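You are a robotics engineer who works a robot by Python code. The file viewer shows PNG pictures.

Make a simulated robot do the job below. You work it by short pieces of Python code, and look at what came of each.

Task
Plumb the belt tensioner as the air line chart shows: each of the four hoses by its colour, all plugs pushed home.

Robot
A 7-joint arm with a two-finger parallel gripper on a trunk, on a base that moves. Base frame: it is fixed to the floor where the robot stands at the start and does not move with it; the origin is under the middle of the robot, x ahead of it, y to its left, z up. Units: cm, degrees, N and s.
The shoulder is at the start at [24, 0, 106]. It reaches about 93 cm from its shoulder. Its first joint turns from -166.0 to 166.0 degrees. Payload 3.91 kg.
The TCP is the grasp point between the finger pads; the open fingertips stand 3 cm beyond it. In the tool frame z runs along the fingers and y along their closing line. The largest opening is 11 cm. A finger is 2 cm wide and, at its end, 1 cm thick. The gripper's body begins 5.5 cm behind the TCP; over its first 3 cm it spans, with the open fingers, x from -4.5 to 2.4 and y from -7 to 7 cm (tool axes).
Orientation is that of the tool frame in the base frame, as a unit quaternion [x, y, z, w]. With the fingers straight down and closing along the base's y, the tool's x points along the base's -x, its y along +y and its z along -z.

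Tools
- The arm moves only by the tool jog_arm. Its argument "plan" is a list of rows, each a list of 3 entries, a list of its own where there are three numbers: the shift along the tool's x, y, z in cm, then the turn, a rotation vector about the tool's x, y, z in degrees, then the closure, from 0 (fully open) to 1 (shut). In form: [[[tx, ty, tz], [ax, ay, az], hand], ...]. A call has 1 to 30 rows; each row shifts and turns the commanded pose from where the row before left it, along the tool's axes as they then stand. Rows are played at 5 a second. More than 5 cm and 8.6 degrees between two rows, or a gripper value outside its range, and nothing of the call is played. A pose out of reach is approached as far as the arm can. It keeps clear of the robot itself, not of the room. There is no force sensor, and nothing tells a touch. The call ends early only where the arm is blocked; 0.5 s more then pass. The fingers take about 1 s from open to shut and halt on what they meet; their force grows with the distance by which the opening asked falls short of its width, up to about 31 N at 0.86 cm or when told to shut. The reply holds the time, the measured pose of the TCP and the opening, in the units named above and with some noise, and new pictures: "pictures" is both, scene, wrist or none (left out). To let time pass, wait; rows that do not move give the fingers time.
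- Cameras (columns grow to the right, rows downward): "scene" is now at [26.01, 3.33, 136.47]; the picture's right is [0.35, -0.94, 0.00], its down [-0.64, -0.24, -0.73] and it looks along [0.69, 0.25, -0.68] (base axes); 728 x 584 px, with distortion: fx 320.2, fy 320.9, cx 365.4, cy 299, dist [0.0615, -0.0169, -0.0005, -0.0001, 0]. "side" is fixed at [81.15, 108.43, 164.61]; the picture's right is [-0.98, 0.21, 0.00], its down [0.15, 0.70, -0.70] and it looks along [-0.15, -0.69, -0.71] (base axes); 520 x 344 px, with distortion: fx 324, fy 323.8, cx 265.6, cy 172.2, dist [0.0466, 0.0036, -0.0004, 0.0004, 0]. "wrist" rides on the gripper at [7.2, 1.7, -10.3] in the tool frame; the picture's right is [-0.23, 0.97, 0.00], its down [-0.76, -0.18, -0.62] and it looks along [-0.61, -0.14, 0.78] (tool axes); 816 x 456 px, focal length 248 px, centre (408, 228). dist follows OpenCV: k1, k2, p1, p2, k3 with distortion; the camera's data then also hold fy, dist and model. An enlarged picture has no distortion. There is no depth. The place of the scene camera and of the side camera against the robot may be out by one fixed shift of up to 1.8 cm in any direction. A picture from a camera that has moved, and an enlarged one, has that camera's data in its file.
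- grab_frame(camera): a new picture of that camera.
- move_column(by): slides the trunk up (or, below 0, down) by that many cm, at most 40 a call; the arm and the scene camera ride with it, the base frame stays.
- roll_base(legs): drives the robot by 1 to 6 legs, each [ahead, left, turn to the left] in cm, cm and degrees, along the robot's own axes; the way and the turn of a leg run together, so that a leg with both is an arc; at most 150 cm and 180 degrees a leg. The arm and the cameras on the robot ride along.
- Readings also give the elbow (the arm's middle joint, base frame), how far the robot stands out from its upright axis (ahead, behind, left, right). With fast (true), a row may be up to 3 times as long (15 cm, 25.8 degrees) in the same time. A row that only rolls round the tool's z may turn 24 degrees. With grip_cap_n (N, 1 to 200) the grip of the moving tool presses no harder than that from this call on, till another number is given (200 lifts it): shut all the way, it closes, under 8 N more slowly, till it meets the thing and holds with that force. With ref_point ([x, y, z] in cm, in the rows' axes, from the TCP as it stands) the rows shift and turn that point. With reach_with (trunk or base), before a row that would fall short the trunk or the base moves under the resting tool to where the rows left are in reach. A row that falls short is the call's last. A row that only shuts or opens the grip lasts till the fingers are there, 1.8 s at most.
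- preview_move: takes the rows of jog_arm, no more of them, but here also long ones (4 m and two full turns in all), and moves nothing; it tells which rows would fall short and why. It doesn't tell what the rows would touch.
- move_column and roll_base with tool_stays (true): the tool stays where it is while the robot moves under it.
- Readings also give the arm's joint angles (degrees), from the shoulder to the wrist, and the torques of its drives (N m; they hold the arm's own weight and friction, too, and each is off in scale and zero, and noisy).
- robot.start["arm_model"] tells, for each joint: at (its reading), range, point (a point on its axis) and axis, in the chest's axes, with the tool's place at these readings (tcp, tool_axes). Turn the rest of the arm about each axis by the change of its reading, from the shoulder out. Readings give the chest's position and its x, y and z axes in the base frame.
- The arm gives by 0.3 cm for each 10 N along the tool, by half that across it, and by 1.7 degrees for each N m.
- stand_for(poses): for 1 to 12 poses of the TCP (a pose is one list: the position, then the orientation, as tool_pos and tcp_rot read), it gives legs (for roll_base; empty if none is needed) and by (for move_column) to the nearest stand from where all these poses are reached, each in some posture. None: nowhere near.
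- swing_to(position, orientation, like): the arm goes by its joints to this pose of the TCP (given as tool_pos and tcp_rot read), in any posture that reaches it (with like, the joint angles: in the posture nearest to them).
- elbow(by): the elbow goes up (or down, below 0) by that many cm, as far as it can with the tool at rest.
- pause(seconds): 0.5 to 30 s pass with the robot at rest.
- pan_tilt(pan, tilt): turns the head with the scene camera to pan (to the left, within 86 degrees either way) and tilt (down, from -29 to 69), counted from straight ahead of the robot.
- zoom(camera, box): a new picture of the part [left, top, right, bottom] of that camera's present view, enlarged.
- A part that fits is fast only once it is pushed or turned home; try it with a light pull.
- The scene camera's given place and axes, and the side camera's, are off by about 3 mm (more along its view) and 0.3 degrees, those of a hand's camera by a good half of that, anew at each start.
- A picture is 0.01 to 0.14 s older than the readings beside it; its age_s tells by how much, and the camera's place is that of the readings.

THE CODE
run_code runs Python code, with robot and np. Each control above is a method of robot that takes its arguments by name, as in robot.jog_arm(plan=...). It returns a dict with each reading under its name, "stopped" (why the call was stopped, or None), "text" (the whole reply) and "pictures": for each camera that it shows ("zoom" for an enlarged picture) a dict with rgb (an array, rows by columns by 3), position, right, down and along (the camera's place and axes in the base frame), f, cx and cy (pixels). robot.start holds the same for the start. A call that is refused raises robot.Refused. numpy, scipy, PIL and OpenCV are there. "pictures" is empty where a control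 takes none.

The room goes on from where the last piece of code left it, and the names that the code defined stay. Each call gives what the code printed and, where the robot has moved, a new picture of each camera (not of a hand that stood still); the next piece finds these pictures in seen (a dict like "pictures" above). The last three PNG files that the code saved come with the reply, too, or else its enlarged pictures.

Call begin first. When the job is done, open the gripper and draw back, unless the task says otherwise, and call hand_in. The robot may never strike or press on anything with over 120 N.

Request:
begin()

```text
The code runs in /workdir/runs/start0.
time: 0.0
tool_pos: [31.5, 36.87, 122.07]
tcp_rot: [0.0, 1.0, 0.0, 0.0]
opening: 11.0
joint angles: [-18.1, 119.9, -55.6, 98.3, -51.8, 114.4, -45.6]
joint torques: [-0.32, 12.68, 6.35, -3.75, 0.03, -0.04, -0.01]
elbow: [51.87, 11.9, 125.91]
trunk travel left (down, up): [-57.5, 10.7]
robot x, y, heading: [-0.24, -0.06, 0.1]
stands out: [59.2, 34.0, 43.9, 34.0]
chest position: [13.92, 0.03, 106.04]
chest axes: [[1.0, 0.0, 0.0], [0.0, 1.0, 0.0], [0.0, 0.0, 1.0]]
head pan, tilt: [20.3, 43.0]
at 0 s; pictures: scene, wrist, side
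```

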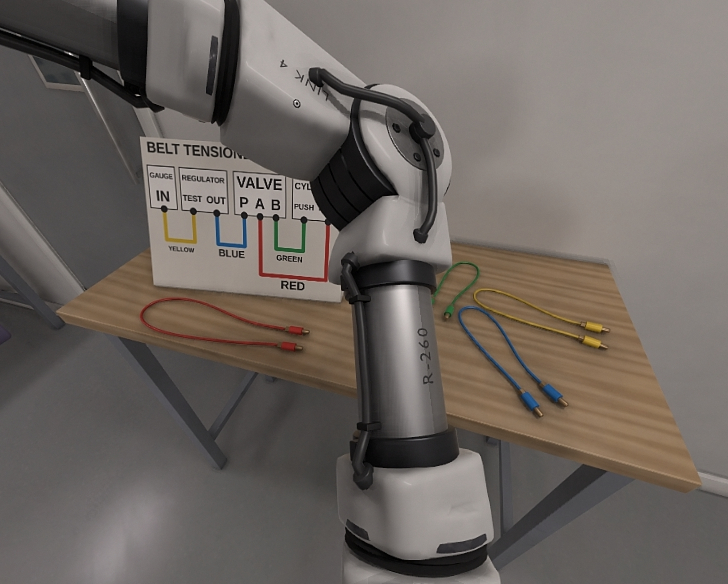

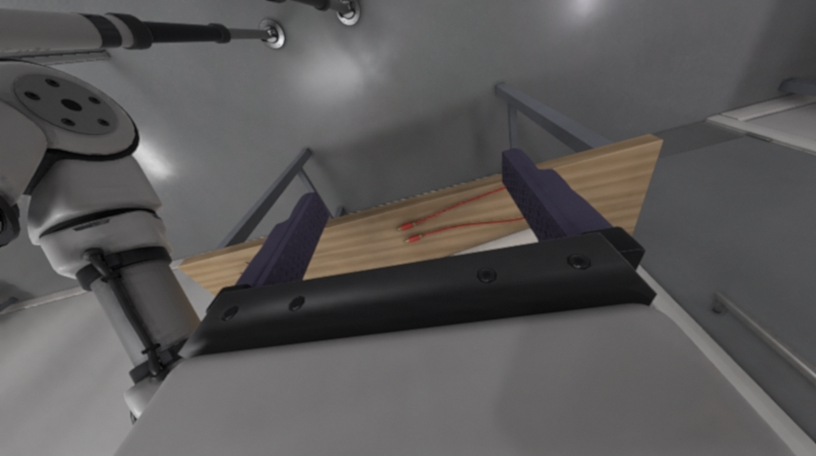

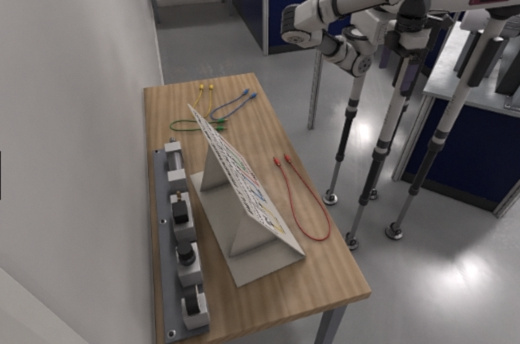

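```python
import json
s=robot.start
for k,v in s.items():
    if k not in('pictures',): print(k, v)
for k,v in s['pictures'].items(): print(k,{a:(b if a!='rgb' else b.shape) for a,b in v.items()})
r=robot.zoom(camera='side',box=[130,70,390,344])
r=robot.zoom(camera='scene',box=[130,120,370,320])
```

```text
stopped None
text time: 0.0
tool_pos: [31.5, 36.87, 122.07]
tcp_rot: [0.0, 1.0, 0.0, 0.0]
opening: 11.0
joint angles: [-18.1, 119.9, -55.6, 98.3, -51.8, 114.4, -45.6]
joint torques: [-0.32, 12.68, 6.35, -3.75, 0.03, -0.04, -0.01]
elbow: [51.87, 11.9, 125.91]
trunk travel left (down, up): [-57.5, 10.7]
robot x, y, heading: [-0.24, -0.06, 0.1]
stands out: [59.2, 34.0, 43.9, 34.0]
chest position: [13.92, 0.03, 106.04]
chest axes: [[1.0, 0.0, 0.0], [0.0, 1.0, 0.0], [0.0, 0.0, 1.0]]
head pan, tilt: [20.3, 43.0]
time 0.0
tool_pos [31.5, 36.87, 122.07]
tcp_rot [0.0, 1.0, 0.0, 0.0]
opening 11.0
joint angles [-18.1, 119.9, -55.6, 98.3, -51.8, 114.4, -45.6]
joint torques [-0.32, 12.68, 6.35, -3.75, 0.03, -0.04, -0.01]
elbow [51.87, 11.9, 125.91]
trunk travel left (down, up) [-57.5, 10.7]
robot x, y, heading [-0.24, -0.06, 0.1]
stands out [59.2, 34.0, 43.9, 34.0]
chest position [13.92, 0.03, 106.04]
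chest axes [[1.0, 0.0, 0.0], [0.0, 1.0, 0.0], [0.0, 0.0, 1.0]]
head pan, tilt [20.3, 43.0]
arm_model {'at': [-18.11, 119.9, -55.64, 98.28, -51.75, 114.35, -45.64], 'range': [[-164.0, 164.0], [-66.0, 124.0], [-147.0, 147.0], [2.0, 147.0], [-164.0, 164.0], [-115.0, 115.0], [-172.0, 172.0]], 'point': [[10.0, 0.0, 10.0], [10.0, 0.0, 0.0], [18.9, 2.91, 5.38], [37.81, 12.16, 19.67], [33.09, 20.96, 26.41], [17.49, 36.89, 36.51], [17.49, 36.89, 29.51]], 'axis': [[0.0, 0.0, -1.0], [0.3108, -0.9505, 0.0], [0.824, 0.2695, 0.4984], [-0.2156, -0.6644, 0.7156], [-0.6371, 0.6511, 0.4125], [-0.7146, -0.6995, 0.0003], [-0.0003, -0.0001, -1.0]], 'slides': [False, False, False, False, False, False, False], 'tcp': [17.48, 36.89, 16.01], 'tool_axes': [[-1.0, -0.0005, 0.0003], [-0.0005, 1.0, -0.0001], [-0.0003, -0.0001, -1.0]]}
scene {'position': array([ 26.01,   3.33, 136.47]), 'right': array([ 0.3473, -0.9377,  0.    ]), 'down': array([-0.639 , -0.2367, -0.7319]), 'along': array([ 0.6863,  0.2542, -0.6815]), 'f': 320.2, 'cx': 365.4, 'cy': 299.0, 'fy': 320.9, 'dist': array([ 0.0615, -0.0169, -0.0005, -0.0001,  0.    ]), 'model': 'radial', 'age_s': 0.04, 'rgb': (584, 728, 3)}
wrist {'position': array([ 24.24,  38.56, 132.32]), 'right': array([2.260e-01, 9.742e-01, 1.000e-04]), 'down': array([ 0.7613, -0.1767,  0.6238]), 'along': array([ 0.6077, -0.1409, -0.7815]), 'f': 247.6, 'cx': 408.0, 'cy': 228.0, 'age_s': 0.026, 'rgb': (456, 816, 3)}
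side {'position': array([ 81.15, 108.43, 164.61]), 'right': array([-0.9783,  0.207 ,  0.    ]), 'down': array([ 0.1473,  0.6962, -0.7026]), 'along': array([-0.1454, -0.6874, -0.7116]), 'f': 324.0, 'cx': 265.6, 'cy': 172.2, 'fy': 323.8, 'dist': array([ 0.0466,  0.0036, -0.0004,  0.0004,  0.    ]), 'model': 'radial', 'age_s': 0.084, 'rgb': (344, 520, 3)}
at 0 s; pictures: 002_zoom.png, 003_zoom.png
```

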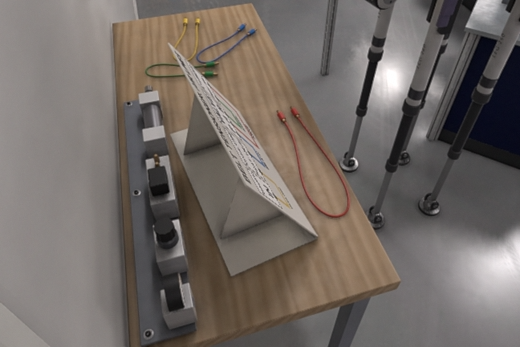

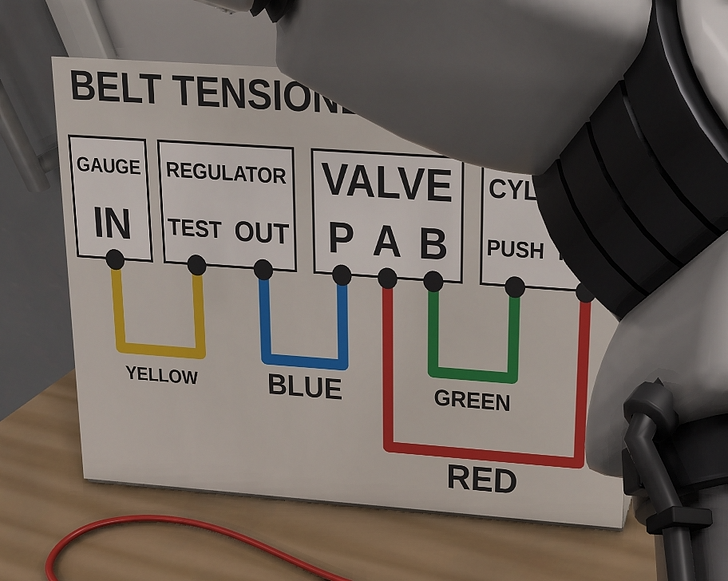

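```python
import cv2
from PIL import Image
from scipy.spatial.transform import Rotation as R
np.set_printoptions(precision=2,suppress=True)
def ray(c,u,v):
    fy=c.get('fy',c['f'])
    if c.get('dist') is not None:
        K=np.array([[c['f'],0,c['cx']],[0,fy,c['cy']],[0,0,1.]])
        x,y=cv2.undistortPoints(np.array([[[u,v]]],float),K,np.array(c['dist'],float))[0,0]
    else:
        x=(u-c['cx'])/c['f']; y=(v-c['cy'])/fy
    d=x*np.array(c['right'])+y*np.array(c['down'])+np.array(c['along'])
    return np.array(c['position'],float),d/np.linalg.norm(d)
def proj(c,p):
    p=np.array(p,float)-np.array(c['position'])
    q=np.array([p@c['right'],p@c['down'],p@c['along']])
    fy=c.get('fy',c['f'])
    if c.get('dist') is not None:
        K=np.array([[c['f'],0,c['cx']],[0,fy,c['cy']],[0,0,1.]])
        return cv2.projectPoints(q[None],np.zeros(3),np.zeros(3),K,np.array(c['dist'],float))[0][0,0]
    return np.array([c['cx']+c['f']*q[0]/q[2],c['cy']+fy*q[1]/q[2]])
def tri(obs):
    A=np.zeros((3,3));b=np.zeros(3);rs=[]
    for c,u,v in obs:
        o,d=ray(c,u,v);M=np.eye(3)-np.outer(d,d);A+=M;b+=M@o;rs.append((o,M))
    p=np.linalg.solve(A,b)
    return p,[round(float(np.linalg.norm(M@(p-o))),2) for o,M in rs]
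def onz(c,u,v,z):
    o,d=ray(c,u,v);return o+d*(z-o[2])/d[2]
def onplane(c,u,v,p,n):
    o,d=ray(c,u,v);n=np.array(n,float);return o+d*((np.array(p)-o)@n)/(d@n)
S0=robot.start['pictures']
sc,sd=S0['scene'],S0['side']
print(tri([(sc,298,330),(sd,278,161)]))
print(tri([(sc,292,347),(sd,289,158)]))
print('table corner front left',tri([(sc,57,312),(sd,371,292)]))
print('table corner front right',tri([(sc,700,483),(sd,253,73)]))
print('table corner back right',tri([(sc,609,266),(sd,144,88)]))
print('chart top left',tri([(sc,140,137),(sd,303,257)]))
print('chart bottom left',tri([(sc,153,286),(sd,305,256)]))
```

```text
(array([60.66, 30.57, 88.81]), [0.32, 0.32])
(array([56.61, 29.67, 88.63]), [0.39, 0.39])
table corner front left (array([49.12, 79.43, 87.95]), [0.11, 0.11])
table corner front right (array([ 57.32, -33.74,  86.77]), [0.07, 0.07])
table corner back right (array([107.75, -30.34,  86.82]), [0.24, 0.24])
chart top left (array([ 73.56,  76.72, 113.27]), [6.39, 6.39])
chart bottom left (array([61.82, 67.32, 88.52]), [0.09, 0.09])
at 0 s; pictures: none, as the robot has not moved
```

```python
r=robot.zoom(camera='side',box=[140,125,250,235])
r=robot.zoom(camera='side',box=[140,225,260,344])
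r=robot.zoom(camera='side',box=[170,90,320,290])
```

```text
at 0 s; pictures: 004_zoom.png, 005_zoom.png, 006_zoom.png
```

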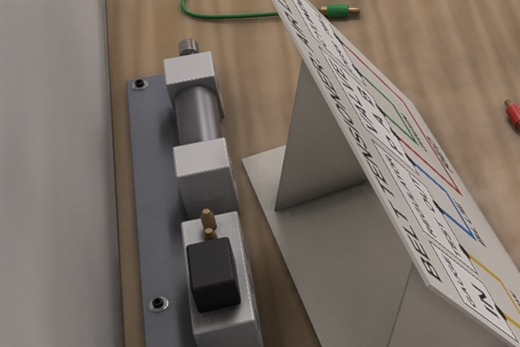

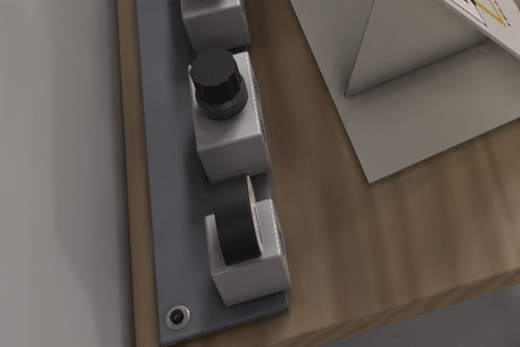

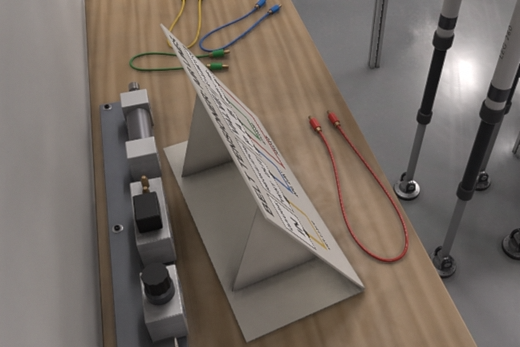

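```python
z=r['pictures']['zoom']
print({k:v for k,v in z.items() if k!='rgb'})
print('chart top left',tri([(sc,140,137),(z,263,207)]))
print('chart bottom left',tri([(sc,153,286),(z,364,289)]))
for n,(u,v) in dict(base_back_left=(248,340),base_back_right=(163,149),bl=(364,289)).items():
    print(n,onz(z,u,v,87.5))
print('top right',onz(z,161,24,119))
print('chart bottom right',onz(sc,341,302,87.5))
for n,(u,v) in dict(plate_back_right=(102,104),plate_a=(115,340)).items():
    print(n,onz(z,u,v,88))
```

```text
{'position': array([ 81.15, 108.43, 164.61]), 'right': array([-0.98,  0.21,  0.  ]), 'down': array([ 0.15,  0.7 , -0.7 ]), 'along': array([-0.15, -0.69, -0.71]), 'f': 564.0, 'cx': 295.5, 'cy': 142.6, 'age_s': 0.084}
chart top left (array([ 76.49,  69.78, 115.06]), [0.19, 0.19])
chart bottom left (array([61.85, 67.43, 88.44]), [0.06, 0.06])
base_back_left [80.23 71.29 87.5 ]
base_back_right [90.38 30.4  87.5 ]
bl [61.66 66.89 87.5 ]
top right [ 85.75  36.99 119.  ]
chart bottom right [72.53 26.34 87.5 ]
plate_back_right [101.95  15.36  88.  ]
plate_a [98.69 67.63 88.  ]
at 0 s; pictures: none, as the robot has not moved
```

```python
AM=robot.start['arm_model']
def fk(q,chest=None,axes=None,all=False):
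    T=np.eye(4);pts=[]
    for i in range(7):
        a=np.array(AM['axis'][i]);a/=np.linalg.norm(a);p=np.array(AM['point'][i])
        pts.append((T@np.r_[p,1])[:3])
        Ri=R.from_rotvec(a*np.radians(q[i]-AM['at'][i])).as_matrix()
        Ti=np.eye(4);Ti[:3,:3]=Ri;Ti[:3,3]=p-Ri@p
        T=T@Ti
    P=(T@np.r_[AM['tcp'],1])[:3];Rm=T[:3,:3]@np.array(AM['tool_axes']).T
    if chest is not None:
        A=np.eye(3) if axes is None else np.array(axes).T
        P=A@P+chest;Rm=A@Rm;pts=[A@p+chest for p in pts]
    return (P,Rm,pts) if all else (P,Rm)
print(fk([0]*7,all=True))
last=dict(robot.start)
def upd(r):
    global last
    last=dict(last);last.update({k:v for k,v in r.items() if k!='pictures'})
    return r
def show(r=None):
    r=r or last
    print('t',r.get('time'),'pos',r['tool_pos'],'rot',r['tcp_rot'],'open',r['opening'],'stopped',r.get('stopped'))
    print('  q',r['joint angles'],'tq',r['joint torques'],'elbow',r['elbow'],'base',r['robot x, y, heading'],'chest',r['chest position'])
r=upd(robot.move_column(by=10));show()
print(r['text'])
print(robot.preview_move(plan=[[[-35,-30,0],[0,0,0],0]])['text'])
```

```text
(array([  9.97,  -0.  , -92.49]), array([[-1.,  0., -0.],
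       [ 0.,  1.,  0.],
       [ 0.,  0., -1.]]), [array([10.,  0., 10.]), array([10.,  0.,  0.]), array([ 10. ,  -0. , -10.8]), array([ 13.53,  -0.  , -36.  ]), array([  9.99,   0.  , -47.51]), array([  9.98,  -0.  , -71.99]), array([  9.98,  -0.  , -78.99])])
t 1.8 pos [31.46, 36.86, 131.85] rot [0.0, 1.0, 0.0, 0.0] open 11.0 stopped None
  q [-18.1, 119.9, -55.6, 98.2, -51.8, 114.4, -45.6] tq [-0.67, 13.21, 6.55, -3.82, 0.13, 0.05, -0.04] elbow [51.64, 12.15, 135.69] base [-0.24, -0.06, 0.1] chest [14.12, 0.14, 115.89]
time: 1.8
tool_pos: [31.46, 36.86, 131.85]
tcp_rot: [0.0, 1.0, 0.0, 0.0]
opening: 11.0
joint angles: [-18.1, 119.9, -55.6, 98.2, -51.8, 114.4, -45.6]
joint torques: [-0.67, 13.21, 6.55, -3.82, 0.13, 0.05, -0.04]
elbow: [51.64, 12.15, 135.69]
trunk travel left (down, up): [-67.5, 0.7]
robot x, y, heading: [-0.24, -0.06, 0.1]
stands out: [59.3, 34.0, 43.9, 34.0]
chest position: [14.12, 0.14, 115.89]
chest axes: [[1.0, 0.0, -0.0002], [0.0, 1.0, -0.0001], [0.0002, 0.0001, 1.0]]
head pan, tilt: [20.3, 43.0]
every row is in reach
at 2 s; pictures: scene, wrist, side
```

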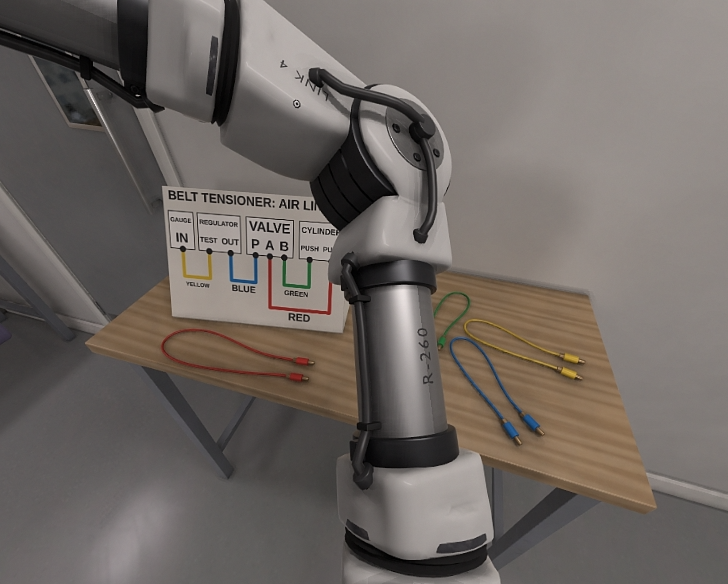

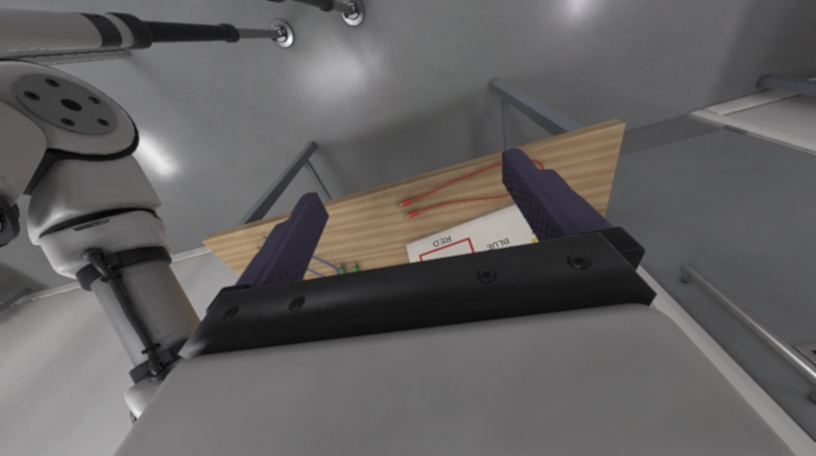

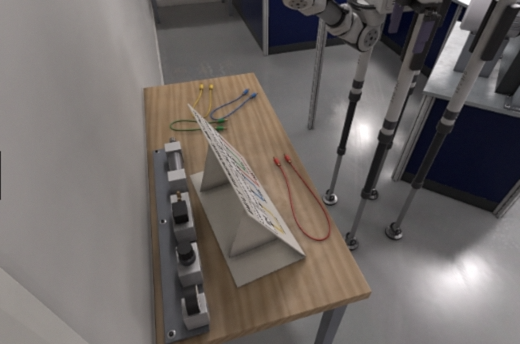

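```python
hand=0.0
def pose(r=None):
    r=r or last
    return np.array(r['tool_pos'],float),R.from_quat(r['tcp_rot'])
def rows_between(p0,R0,p1,R1,step=4.0,astep=7.0,h=None):
    h=hand if h is None else h
    dp=np.array(p1,float)-p0; rv=(R0.inv()*R1).as_rotvec()
    n=max(1,int(np.ceil(max(np.linalg.norm(dp)/step,np.degrees(np.linalg.norm(rv))/astep))))
    rows=[];Rc=R0
    for i in range(n):
        rows.append([[float(x) for x in Rc.inv().apply(dp/n)],[float(x) for x in np.degrees(rv/n)],float(h)])
        Rc=Rc*R.from_rotvec(rv/n)
    return rows
def jog(rows,pictures='none',**kw):
    r=None
    for i in range(0,len(rows),30):
        lastc=i+30>=len(rows)
        r=upd(robot.jog_arm(plan=rows[i:i+30],pictures=pictures if lastc else 'none',**kw))
        if r['stopped']:
            print('STOPPED',r['stopped']);break
    return r
def goto(p,Rt=None,step=4.0,astep=7.0,h=None,pictures='none',check=True,**kw):
    global hand
    if h is not None: hand=h
    p0,R0=pose();Rt=R0 if Rt is None else Rt
    rows=rows_between(p0,R0,p,Rt,step,astep)
    if check and len(rows)<=30:
        t=robot.preview_move(plan=rows)['text']
        if 'every row is in reach' not in t:
            raise RuntimeError('preview: '+t)
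    return jog(rows,pictures,**kw)
DOWN=R.from_quat([0,1,0,0])
def ori(yaw=0,pitch=0,roll=0):
    # yaw about base z; pitch>0 : fingers point forward (+x) from straight down
    return R.from_euler('z',yaw,degrees=True)*R.from_euler('y',-pitch,degrees=True)*R.from_euler('x',roll,degrees=True)*DOWN
print(ori(0,30).apply([0,0,1]))
r=goto([55,45,132],ori(0,0));show()
r=goto([80,45,130],ori(0,0));show()
```

```text
[ 0.5   0.   -0.87]
t 3.7 pos [54.98, 44.98, 132.1] rot [0.0, 1.0, 0.0, -0.001] open 11.0 stopped None
  q [-19.4, 122.4, -77.4, 60.2, -65.6, 115.3, -91.3] tq [0.2, 18.36, 6.35, -2.08, -0.04, -0.11, 0.03] elbow [51.23, 13.09, 135.84] base [-0.24, -0.06, 0.1] chest [14.03, -0.02, 115.92]
Traceback (most recent call last):
  File "code6", line 39, in <module>
    r=goto([80,45,130],ori(0,0));show()
  File "code6", line 31, in goto
    raise RuntimeError('preview: '+t)
RuntimeError: preview: would fall short: row 4, 5, 6, 7 (row 4: joint 2, 6 at its end (1 is at the shoulder); short by 1.1 cm and 0.0 degrees; no clear posture reaches the last pose from here; it does with the base 20.0 cm ahead and 0.0 to the left; with reach_with the robot looks for a place from which the rows are in reach)
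at 4 s; pictures: scene, wrist, side
```

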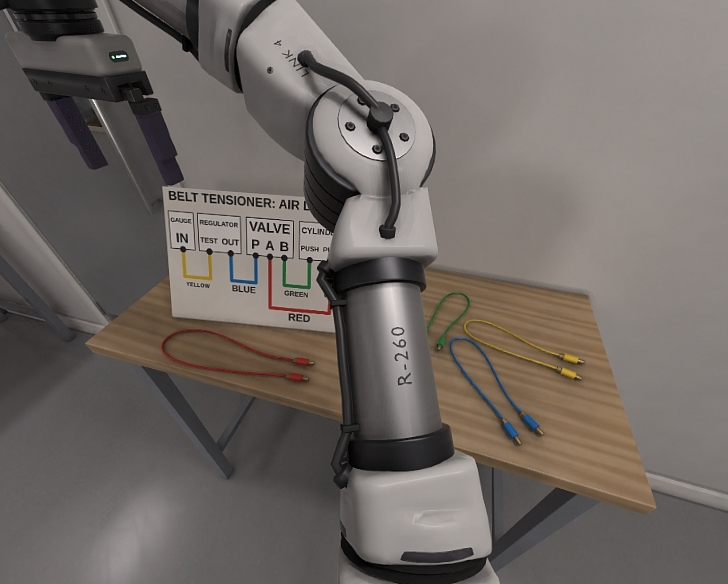

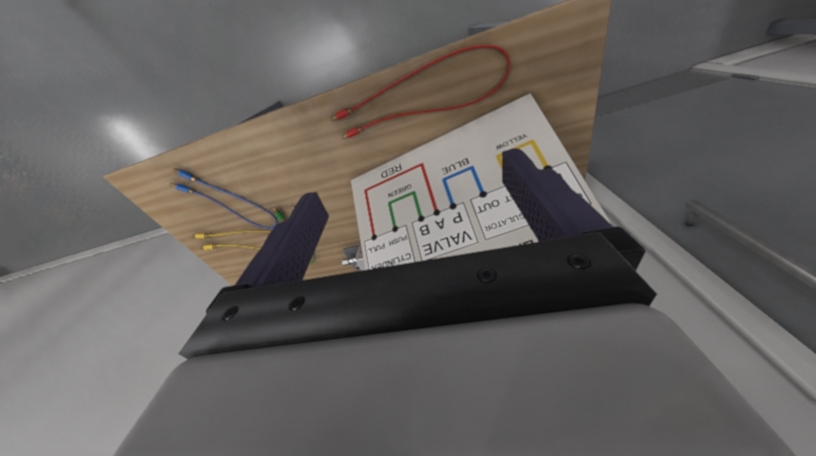

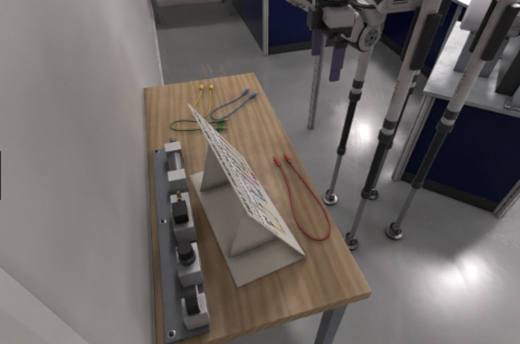

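```python
r=goto([70,15,128],ori(20,25));show()
r=goto([85,14,116],ori(35,30));show()
```

```text
t 6.0 pos [70.01, 15.13, 127.99] rot [-0.171, 0.961, 0.039, 0.215] open 11.0 stopped None
  q [37.6, 108.2, -56.1, 103.5, -83.1, 101.5, -129.0] tq [-0.58, 15.04, 7.1, -2.96, -0.28, -0.22, 0.02] elbow [52.26, -17.85, 129.2] base [-0.24, -0.06, 0.1] chest [14.05, -0.01, 115.92]
t 7.6 pos [84.99, 13.74, 116.07] rot [-0.293, 0.921, 0.076, 0.245] open 11.0 stopped None
  q [34.5, 93.8, -67.5, 89.2, -96.6, 84.6, -160.6] tq [0.24, 18.87, 8.72, 0.28, -0.26, -0.59, 0.02] elbow [55.23, -17.43, 119.85] base [-0.25, -0.06, 0.1] chest [13.93, 0.08, 116.05]
at 8 s; pictures: scene, wrist, side
```

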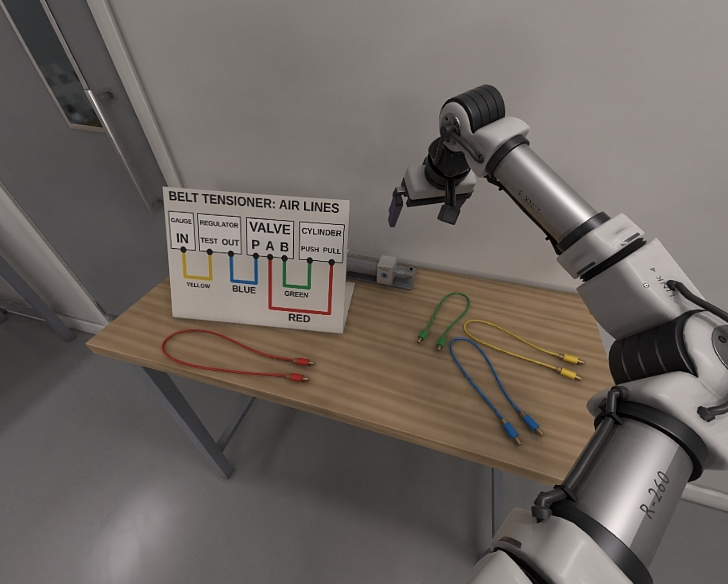

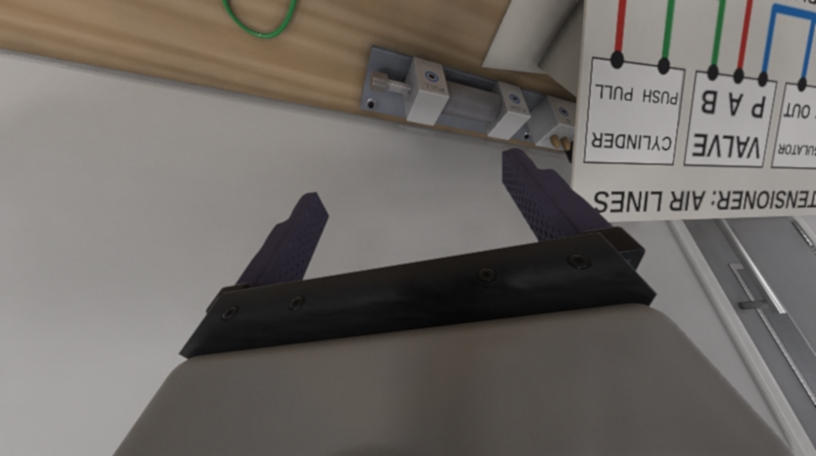

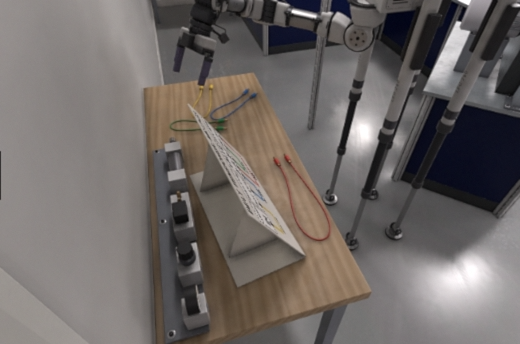

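```python
V1=dict(seen)
zw=robot.zoom(camera='wrist',box=[350,20,590,160])['pictures']['zoom']
zs=robot.zoom(camera='scene',box=[150,175,430,345])['pictures']['zoom']
zh=robot.zoom(camera='scene',box=[400,280,600,450])['pictures']['zoom']
```

```text
at 8 s; pictures: 019_zoom.png, 020_zoom.png, 021_zoom.png
```

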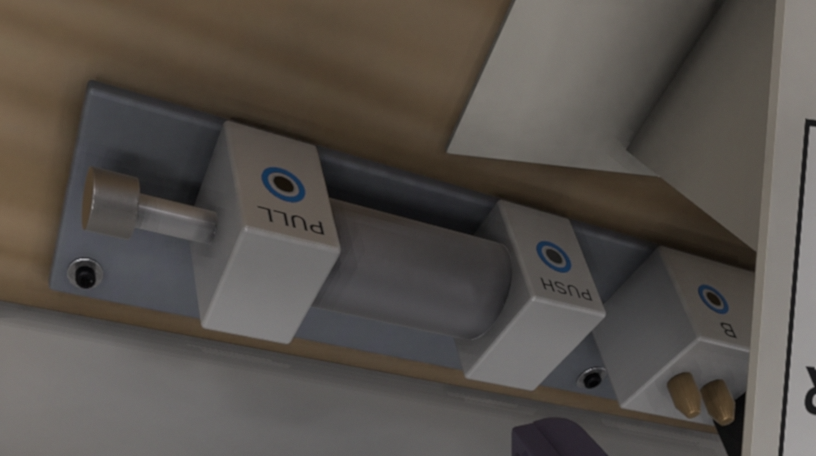

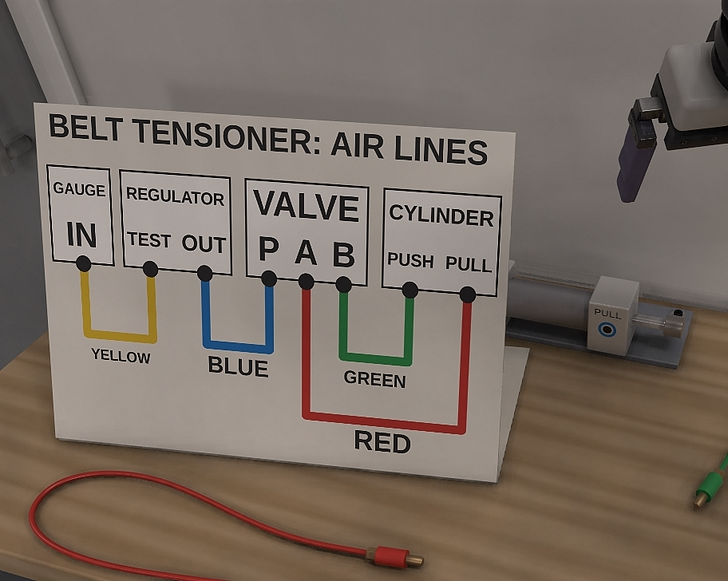

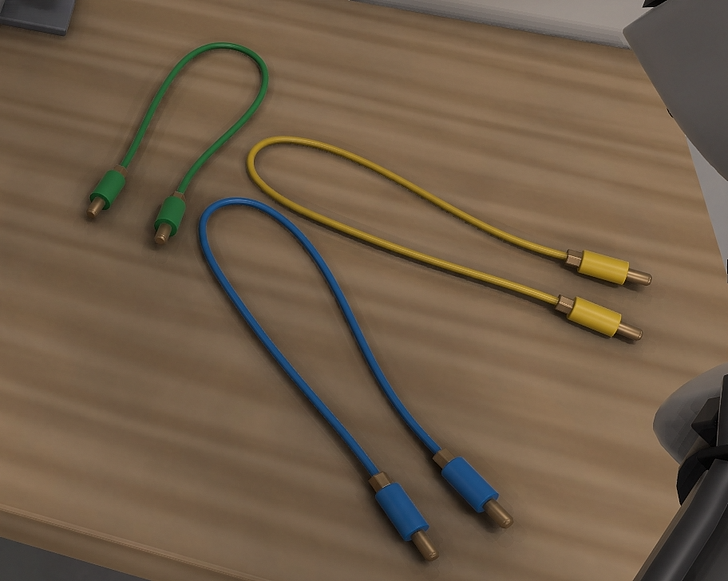

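```python
print('PULL',tri([(zw,283,184),(zs,607,329)]))
print('plate front right',tri([(zw,90,81),(zs,678,364)]))
print('chart base back right',tri([(zw,447,153),(zs,529,348)]), tri([(zw,447,153),(zs,529,348),(z,163,149)]))
print('chart top right',tri([(zs,516,132),(z,161,24)]),tri([(zs,516,132),(V1['wrist'],570,223)]))
print('chart top left',tri([(zs,34,102),(z,263,207)]))
print('chart bottom left',tri([(zs,56,438),(z,364,289)]))
print('chart bottom right',onz(zs,498,481,87.8))
P=tri([(zw,283,184),(zs,607,329)])[0]
for n,u,v in [('push',553,256),('B',713,299)]:
    print(n,onz(zw,u,v,P[2]))
for n,pts in dict(g1=[(92,214),(107,187),(121,169)],g2=[(160,240),(171,214),(179,196)],y1=[(650,280),(604,267),(567,257)],y2=[(641,336),(595,317),(558,302)],b1=[(510,524),(470,484),(437,453)],b2=[(432,556),(402,511),(375,474)]).items():
    print(n,[onz(zh,u,v,88) for u,v in pts])
```

```text
PULL (array([91.78, 22.62, 92.18]), [0.49, 0.49])
plate front right (array([92.84, 15.26, 88.64]), [0.58, 0.58])
chart base back right (array([90.38, 30.69, 88.4 ]), [0.45, 0.45]) (array([90.46, 30.86, 88.13]), [0.47, 0.46, 0.2])
chart top right (array([ 86.36,  29.46, 114.41]), [0.22, 0.22]) (array([ 86.06,  29.18, 114.8 ]), [0.0, 0.0])
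chart top left (array([ 76.49,  69.84, 115.14]), [0.18, 0.18])
chart bottom left (array([61.93, 67.4 , 88.46]), [0.03, 0.03])
chart bottom right [72.09 26.18 87.8 ]
push [91.   36.47 92.18]
B [90.24 46.4  92.18]
g1 [array([75.42,  8.42, 88.  ]), array([78.13,  8.  , 88.  ]), array([80.11,  7.45, 88.  ])]
g2 [array([74.82,  3.67, 88.  ]), array([77.28,  3.4 , 88.  ]), array([79.05,  3.18, 88.  ])]
y1 [array([ 82.53, -26.41,  88.  ]), array([ 82.63, -23.73,  88.  ]), array([ 82.67, -21.53,  88.  ])]
y2 [array([ 77.71, -25.43,  88.  ]), array([ 78.23, -22.89,  88.  ]), array([ 78.65, -20.79,  88.  ])]
b1 [array([ 62.3, -17.6,  88. ]), array([ 63.95, -15.59,  88.  ]), array([ 65.25, -13.84,  88.  ])]
b2 [array([ 59.04, -13.72,  88.  ]), array([ 61.04, -12.14,  88.  ]), array([ 62.73, -10.64,  88.  ])]
at 8 s; pictures: none, as the robot has not moved
```

```python
from PIL import ImageDraw
def tool2base(pt,r=None):
    p,Rm=pose(r);return p+Rm.apply(pt)
def zoom_at(cam,p,half=30,c=None):
    c=c or robot.grab_frame(camera=cam)['pictures'][cam]
    u,v=proj(c,p);H,W=c['rgb'].shape[:2]
    hw=half*W/H
    u=min(max(u,hw),W-hw);v=min(max(v,half),H-half)
    return robot.zoom(camera=cam,box=[int(u-hw),int(v-half),int(u+hw),int(v+half)])['pictures']['zoom']
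def mark(c,pts,name,scale=1,col=(255,0,255),off=np.zeros(3)):
    im=Image.fromarray(np.asarray(c['rgb']).astype(np.uint8))
    if scale!=1: im=im.resize((int(im.width*scale),int(im.height*scale)),Image.BICUBIC)
    d=ImageDraw.Draw(im)
    for p in pts:
        u,v=(proj(c,np.array(p)+off)+0.5)*scale-0.5
        d.line([u-4,v,u+4,v],fill=col);d.line([u,v-4,u,v+4],fill=col)
    im.save(name);return im
def tips(r=None):
    r=r or last;o=r['opening']/2
    return [tool2base([x,s*y,3],r) for s in(-1,1) for x in(-1,1) for y in (o,o+1)]
a=zoom_at('scene',tool2base([0,0,0]),50);mark(a,tips(),'a.png')
b=zoom_at('side',tool2base([0,0,0]),30);mark(b,tips(),'b.png',1.5)
w=robot.grab_frame(camera='wrist')['pictures']['wrist'];mark(w,tips(),'c.png',1.5)
```

```text
at 8 s; pictures: a.png, b.png, c.png
```

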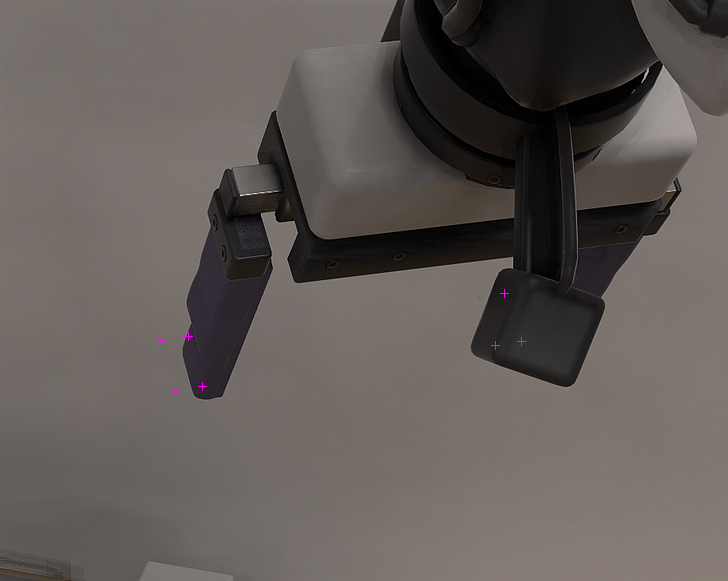

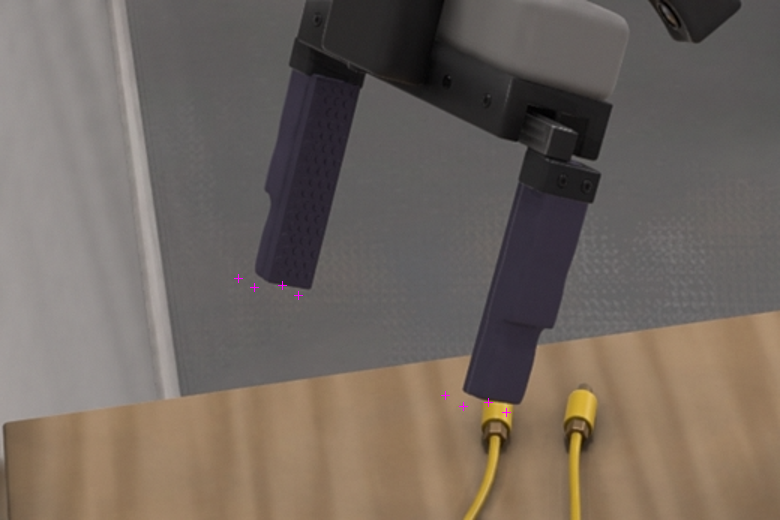

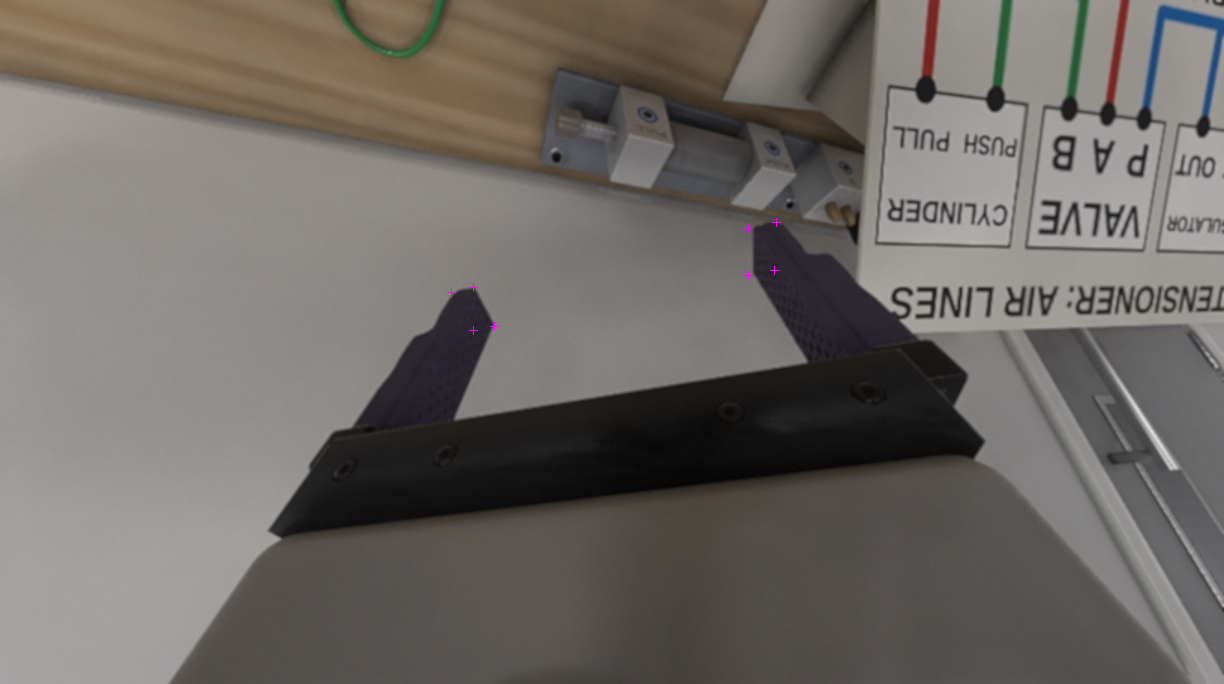

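```python
from scipy.optimize import least_squares
T=tips()
for t in T: print(t,proj(a,t),proj(b,t)*1.5)
o=5.5
obs=[(a,tool2base([1,o,3]),(222,396)),(b,tool2base([-1,o,3]),(464/1.5,390/1.5)),(b,tool2base([1,-o,3]),(311/1.5,289/1.5))]
f=lambda s:np.concatenate([proj(c,p+s)-np.array(uv) for c,p,uv in obs])
sol=least_squares(f,np.zeros(3));print(sol.x,sol.fun)
SH=sol.x
def fixc(c):
    c=dict(c);c['position']=np.array(c['position'])-SH;return c
print('PULL',tri([(zw,283,184),(fixc(zs),607,329)]))
print('plate front right',tri([(zw,90,81),(fixc(zs),678,364)]))
print('chart base back right',tri([(zw,447,153),(fixc(zs),529,348),(fixc(z),163,149)]))
r=goto([82,-2,108],ori(0,5));show()
```

```text
[ 90.09  10.6  113.98] [479.17 297.05] [254.29 287.21]
[ 90.67   9.78 113.98] [504.73 293.55] [237.93 277.9 ]
[ 88.68   9.6  112.99] [495.27 345.05] [298.46 294.76]
[ 89.25   8.78 112.99] [521.01 341.39] [282.14 285.55]
[ 83.75  19.59 113.94] [188.39 336.85] [444.87 395.71]
[ 83.17  20.4  113.94] [161.06 340.59] [463.22 406.15]
[ 82.33  18.58 112.95] [202.55 386.68] [488.27 401.89]
[ 81.75  19.4  112.95] [175.03 390.59] [506.54 412.19]
[-0.46 -0.76 -0.1 ] [-2.51  3.57 -4.32 -2.94  0.13 -2.04]
PULL (array([91.92, 22.99, 92.27]), [0.11, 0.11])
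plate front right (array([92.54, 15.51, 89.3 ]), [0.19, 0.19])
chart base back right (array([90.86, 31.38, 87.96]), [0.11, 0.19, 0.12])
t 10.2 pos [81.9, -1.89, 108.04] rot [0.005, 0.999, 0.001, 0.044] open 11.0 stopped None
  q [45.0, 94.4, -77.1, 86.2, -89.7, 99.3, -137.9] tq [-0.3, 19.22, 8.66, -0.38, 0.04, -0.02, -0.03] elbow [51.86, -22.97, 119.74] base [-0.24, -0.06, 0.1] chest [13.96, -0.02, 116.5]
at 10 s; pictures: scene, wrist, side
```

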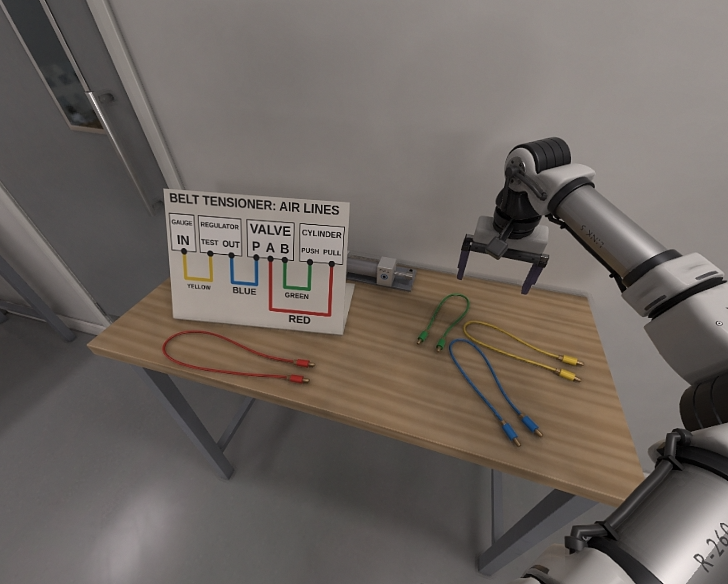

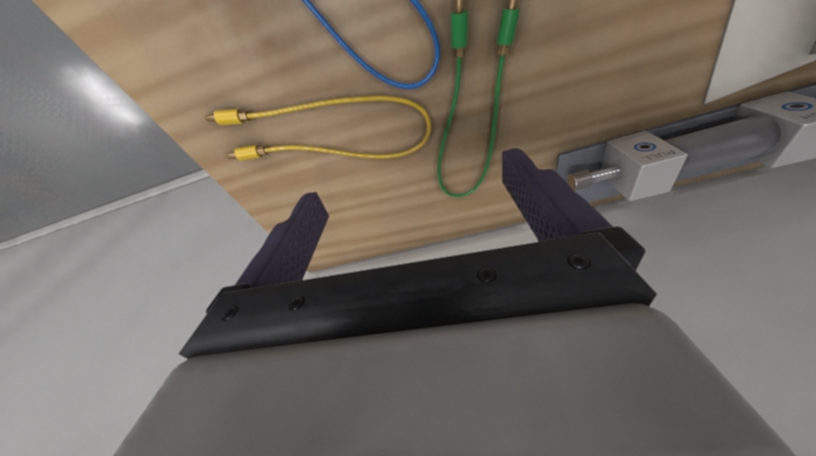

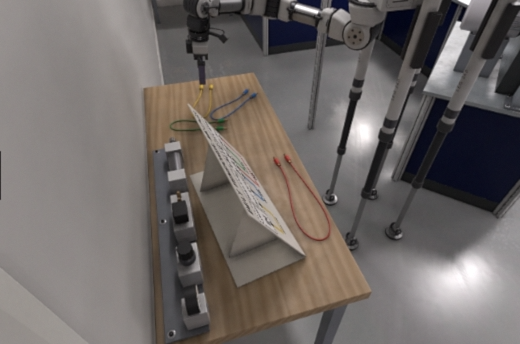

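```python
W1=robot.zoom(camera='wrist',box=[190,0,560,207])['pictures']['zoom']
W1b=robot.zoom(camera='wrist',box=[540,70,816,224])['pictures']['zoom']
def projN(c,P):
    P=P-np.array(c['position'])
    q=np.stack([P@c['right'],P@c['down'],P@c['along']],-1)
    x=q[...,0]/q[...,2];y=q[...,1]/q[...,2]
    if c.get('dist') is not None:
        k1,k2,p1,p2,k3=c['dist'];r2=x*x+y*y;g=1+k1*r2+k2*r2**2+k3*r2**3
        x,y=x*g+2*p1*x*y+p2*(r2+2*x*x),y*g+p1*(r2+2*y*y)+2*p2*x*y
    u=c['cx']+c['f']*x;v=c['cy']+c.get('fy',c['f'])*y
    u[q[...,2]<=0]=-1
    return u,v
def ortho(c,xr,yr,zz,name,ppc=8,grid=10):
    # up = +x, left = +y
    xs=np.arange(xr[1],xr[0],-1/ppc);ys=np.arange(yr[1],yr[0],-1/ppc)
    X,Y=np.meshgrid(xs,ys,indexing='ij')
    u,v=projN(c,np.stack([X,Y,np.full_like(X,zz)],-1))
    im=cv2.remap(np.asarray(c['rgb']).astype(np.uint8),u.astype(np.float32),v.astype(np.float32),cv2.INTER_CUBIC)
    im=Image.fromarray(im);d=ImageDraw.Draw(im,'RGBA')
    if grid:
        for x in np.arange(np.ceil(xr[0]/grid)*grid,xr[1],grid):
            yy=(xr[1]-x)*ppc;d.line([0,yy,im.width,yy],fill=(255,255,255,70));d.text((2,yy),'%g'%x,fill=(255,255,0))
        for y in np.arange(np.ceil(yr[0]/grid)*grid,yr[1],grid):
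            xx=(yr[1]-y)*ppc;d.line([xx,0,xx,im.height],fill=(255,255,255,70));d.text((xx+2,2),'%g'%y,fill=(255,255,0))
    if name: im.save(name)
    return im
ortho(fixc(seen['scene']),(45,115),(-40,90),87.7,'a.png')
Image.fromarray(W1['rgb']).save('b.png');Image.fromarray(W1b['rgb']).save('c.png')
```

```text
at 10 s; pictures: a.png, b.png, c.png
```

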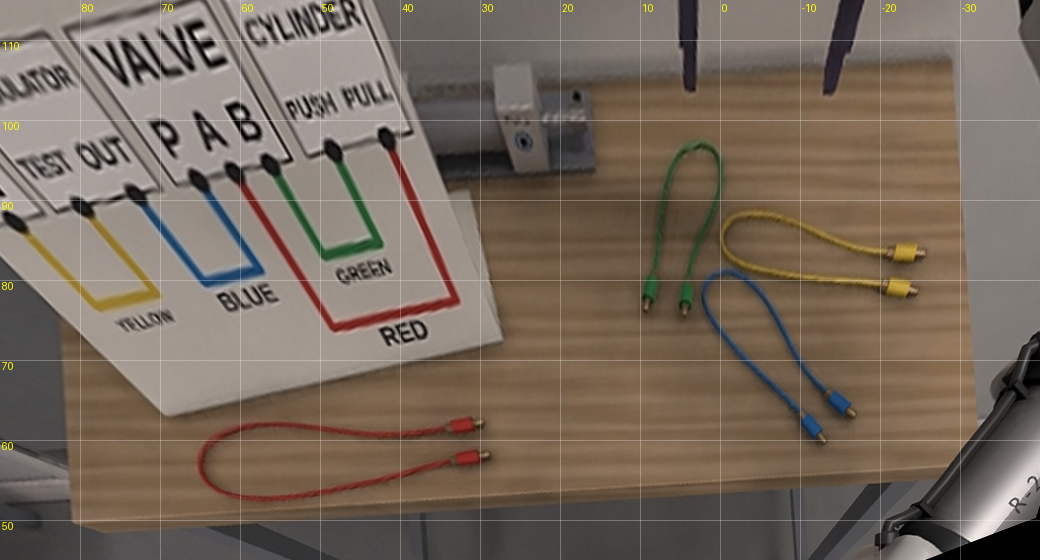

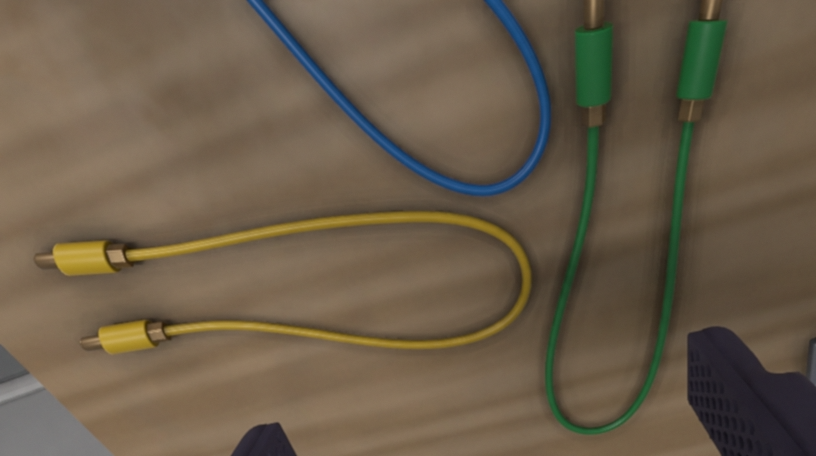

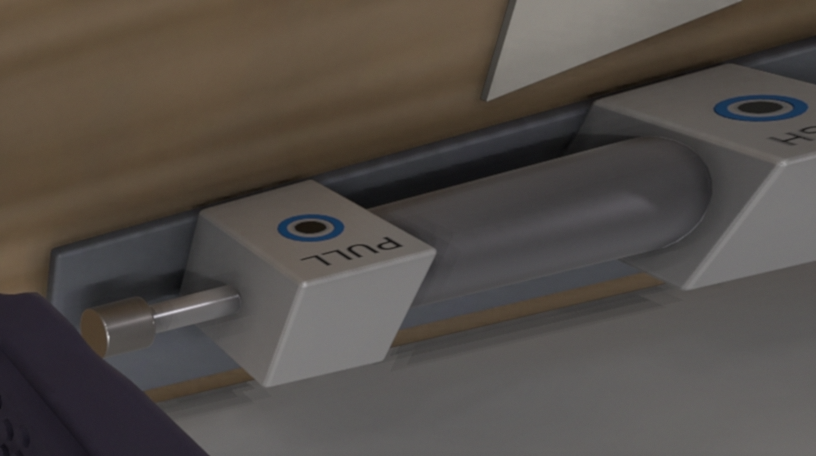

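```python
r=goto([76,8,100],ori(0,5));show()
W2=robot.zoom(camera='wrist',box=[190,20,560,227])['pictures']['zoom']
```

```text
t 12.1 pos [75.88, 8.08, 99.84] rot [-0.002, 0.999, 0.002, 0.044] open 11.0 stopped None
  q [41.6, 88.9, -83.6, 101.8, -94.1, 93.8, -120.5] tq [-0.17, 16.84, 8.78, 0.18, -0.12, -0.14, -0.01] elbow [53.38, -21.4, 116.15] base [-0.24, -0.06, 0.1] chest [13.96, -0.02, 116.5]
at 12 s; pictures: scene, wrist, side, 034_zoom.png
```

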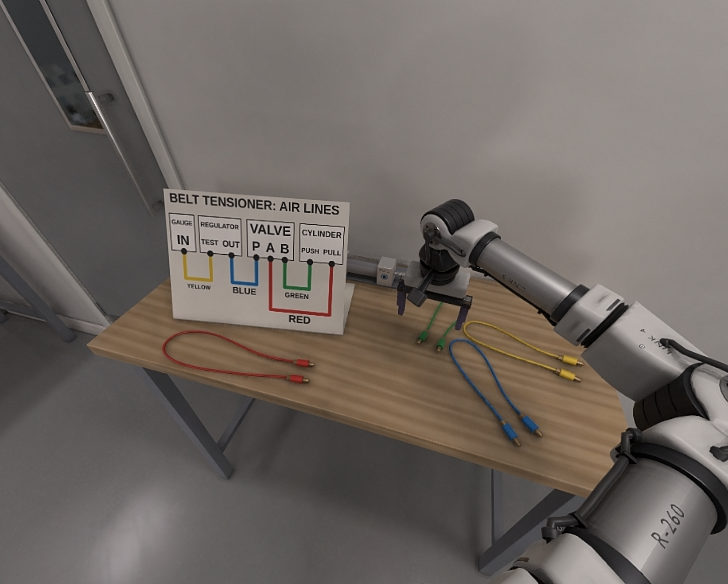

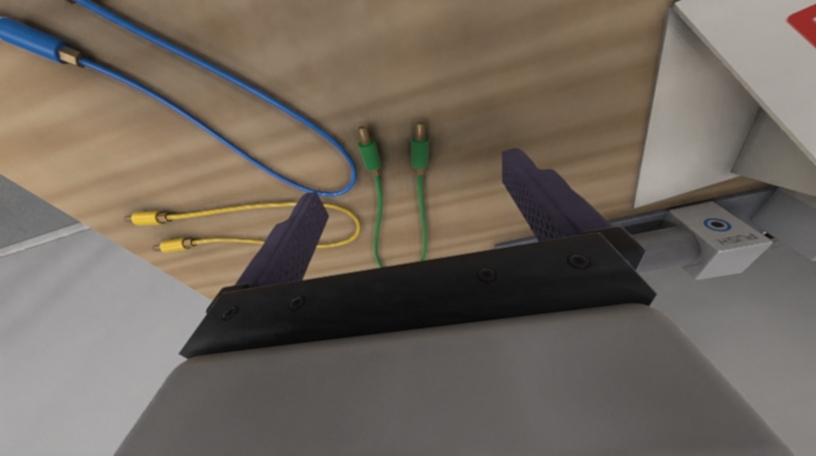

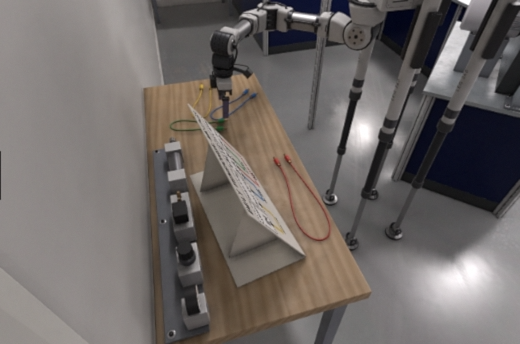

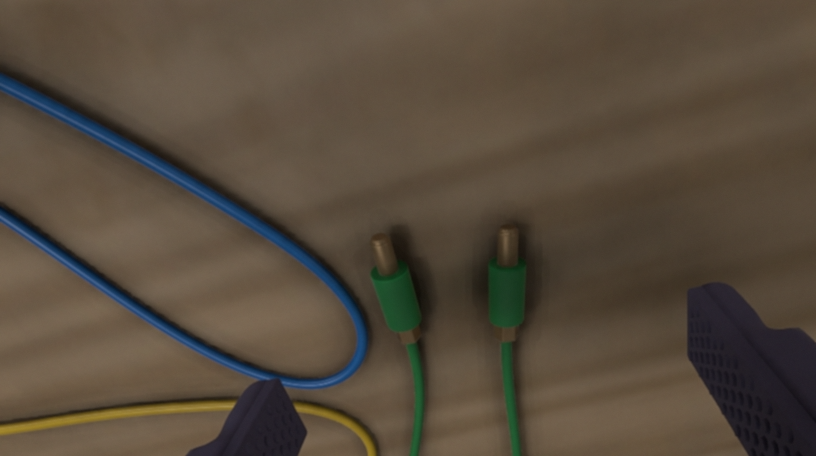

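```python
print('g2 nut end',tri([(W1,595,125),(W2,411,342)]))
print('g1 nut end',tri([(W1,688,121),(W2,507,341)]))
print('g2 sleeve ctr',tri([(W1,594,66),(W2,396,297)]))
print('g1 sleeve ctr',tri([(W1,701,59),(W2,507,294)]))
print('chart base corner',tri([(W1b,487,100),(seen['wrist'],635,208),(zw,447,153)]))
print('PULL',tri([(W1b,311,227),(zw,283,184)]))
print('PUSH',tri([(W1b,761,108),(zw,553,256),(seen['wrist'],716,224)]))
for u,v in [(508,226),(507,262),(507,327),(507,341),(489,294),(525,294),(498,245),(518,245)]: print(u,v,onz(W2,u,v,88.7))
r=goto([70,17,93],ori(0,0),h=1.0);show()
for zt in [92.0,91.6,91.3,91.1,90.9,90.7]:
    p0,R0=pose()
    r=goto([70,17,zt],ori(0,0),check=False);r=upd(robot.pause(seconds=0.5))
    print(zt,r['tool_pos'],r['joint torques'])
    if r['joint torques'][1]<12: break
```

```text
g2 nut end (array([79.67,  4.4 , 88.51]), [0.07, 0.07])
g1 nut end (array([80.54,  8.49, 88.56]), [0.12, 0.12])
g2 sleeve ctr (array([77.53,  4.5 , 88.56]), [0.0, 0.0])
g1 sleeve ctr (array([78.41,  8.94, 88.53]), [0.07, 0.07])
chart base corner (array([90.89, 31.48, 88.05]), [0.11, 0.1, 0.08])
PULL (array([92.37, 23.37, 91.74]), [0.07, 0.07])
PUSH (array([91.34, 36.91, 91.76]), [0.11, 0.09, 0.02])
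508 226 [75.7   9.54 88.7 ]
507 262 [77.06  9.24 88.7 ]
507 327 [79.88  8.71 88.7 ]
507 341 [80.55  8.58 88.7 ]
489 294 [78.22  8.27 88.7 ]
525 294 [78.56  9.71 88.7 ]
498 245 [76.32  9.03 88.7 ]
518 245 [76.5   9.78 88.7 ]
t 13.6 pos [70.17, 16.97, 93.03] rot [0.001, 1.0, -0.004, -0.001] open 0.04 stopped None
  q [32.6, 83.0, -89.5, 105.3, -96.6, 92.8, -107.3] tq [0.12, 16.2, 9.0, 1.31, 0.08, -0.09, -0.07] elbow [56.27, -16.52, 112.49] base [-0.24, -0.06, 0.1] chest [13.96, -0.03, 116.79]
92.0 [69.84, 16.95, 92.16] [-0.26, 16.39, 8.75, 0.96, 0.05, -0.01, -0.02]
91.6 [70.17, 16.87, 91.49] [-0.23, 16.86, 8.82, 1.12, 0.06, -0.03, -0.03]
91.3 [69.98, 17.19, 91.32] [-0.36, 16.35, 8.75, 1.07, 0.07, -0.01, -0.03]
91.1 [70.03, 16.93, 91.1] [-0.32, 16.65, 8.74, 1.25, 0.01, -0.04, -0.03]
90.9 [69.92, 17.0, 91.0] [-0.59, 15.78, 7.87, 1.27, 0.08, -0.2, -0.02]
90.7 [69.89, 16.99, 91.0] [-0.74, 13.37, 4.69, 0.67, 0.11, -0.18, -0.03]
at 20 s; pictures: scene, wrist, side
```

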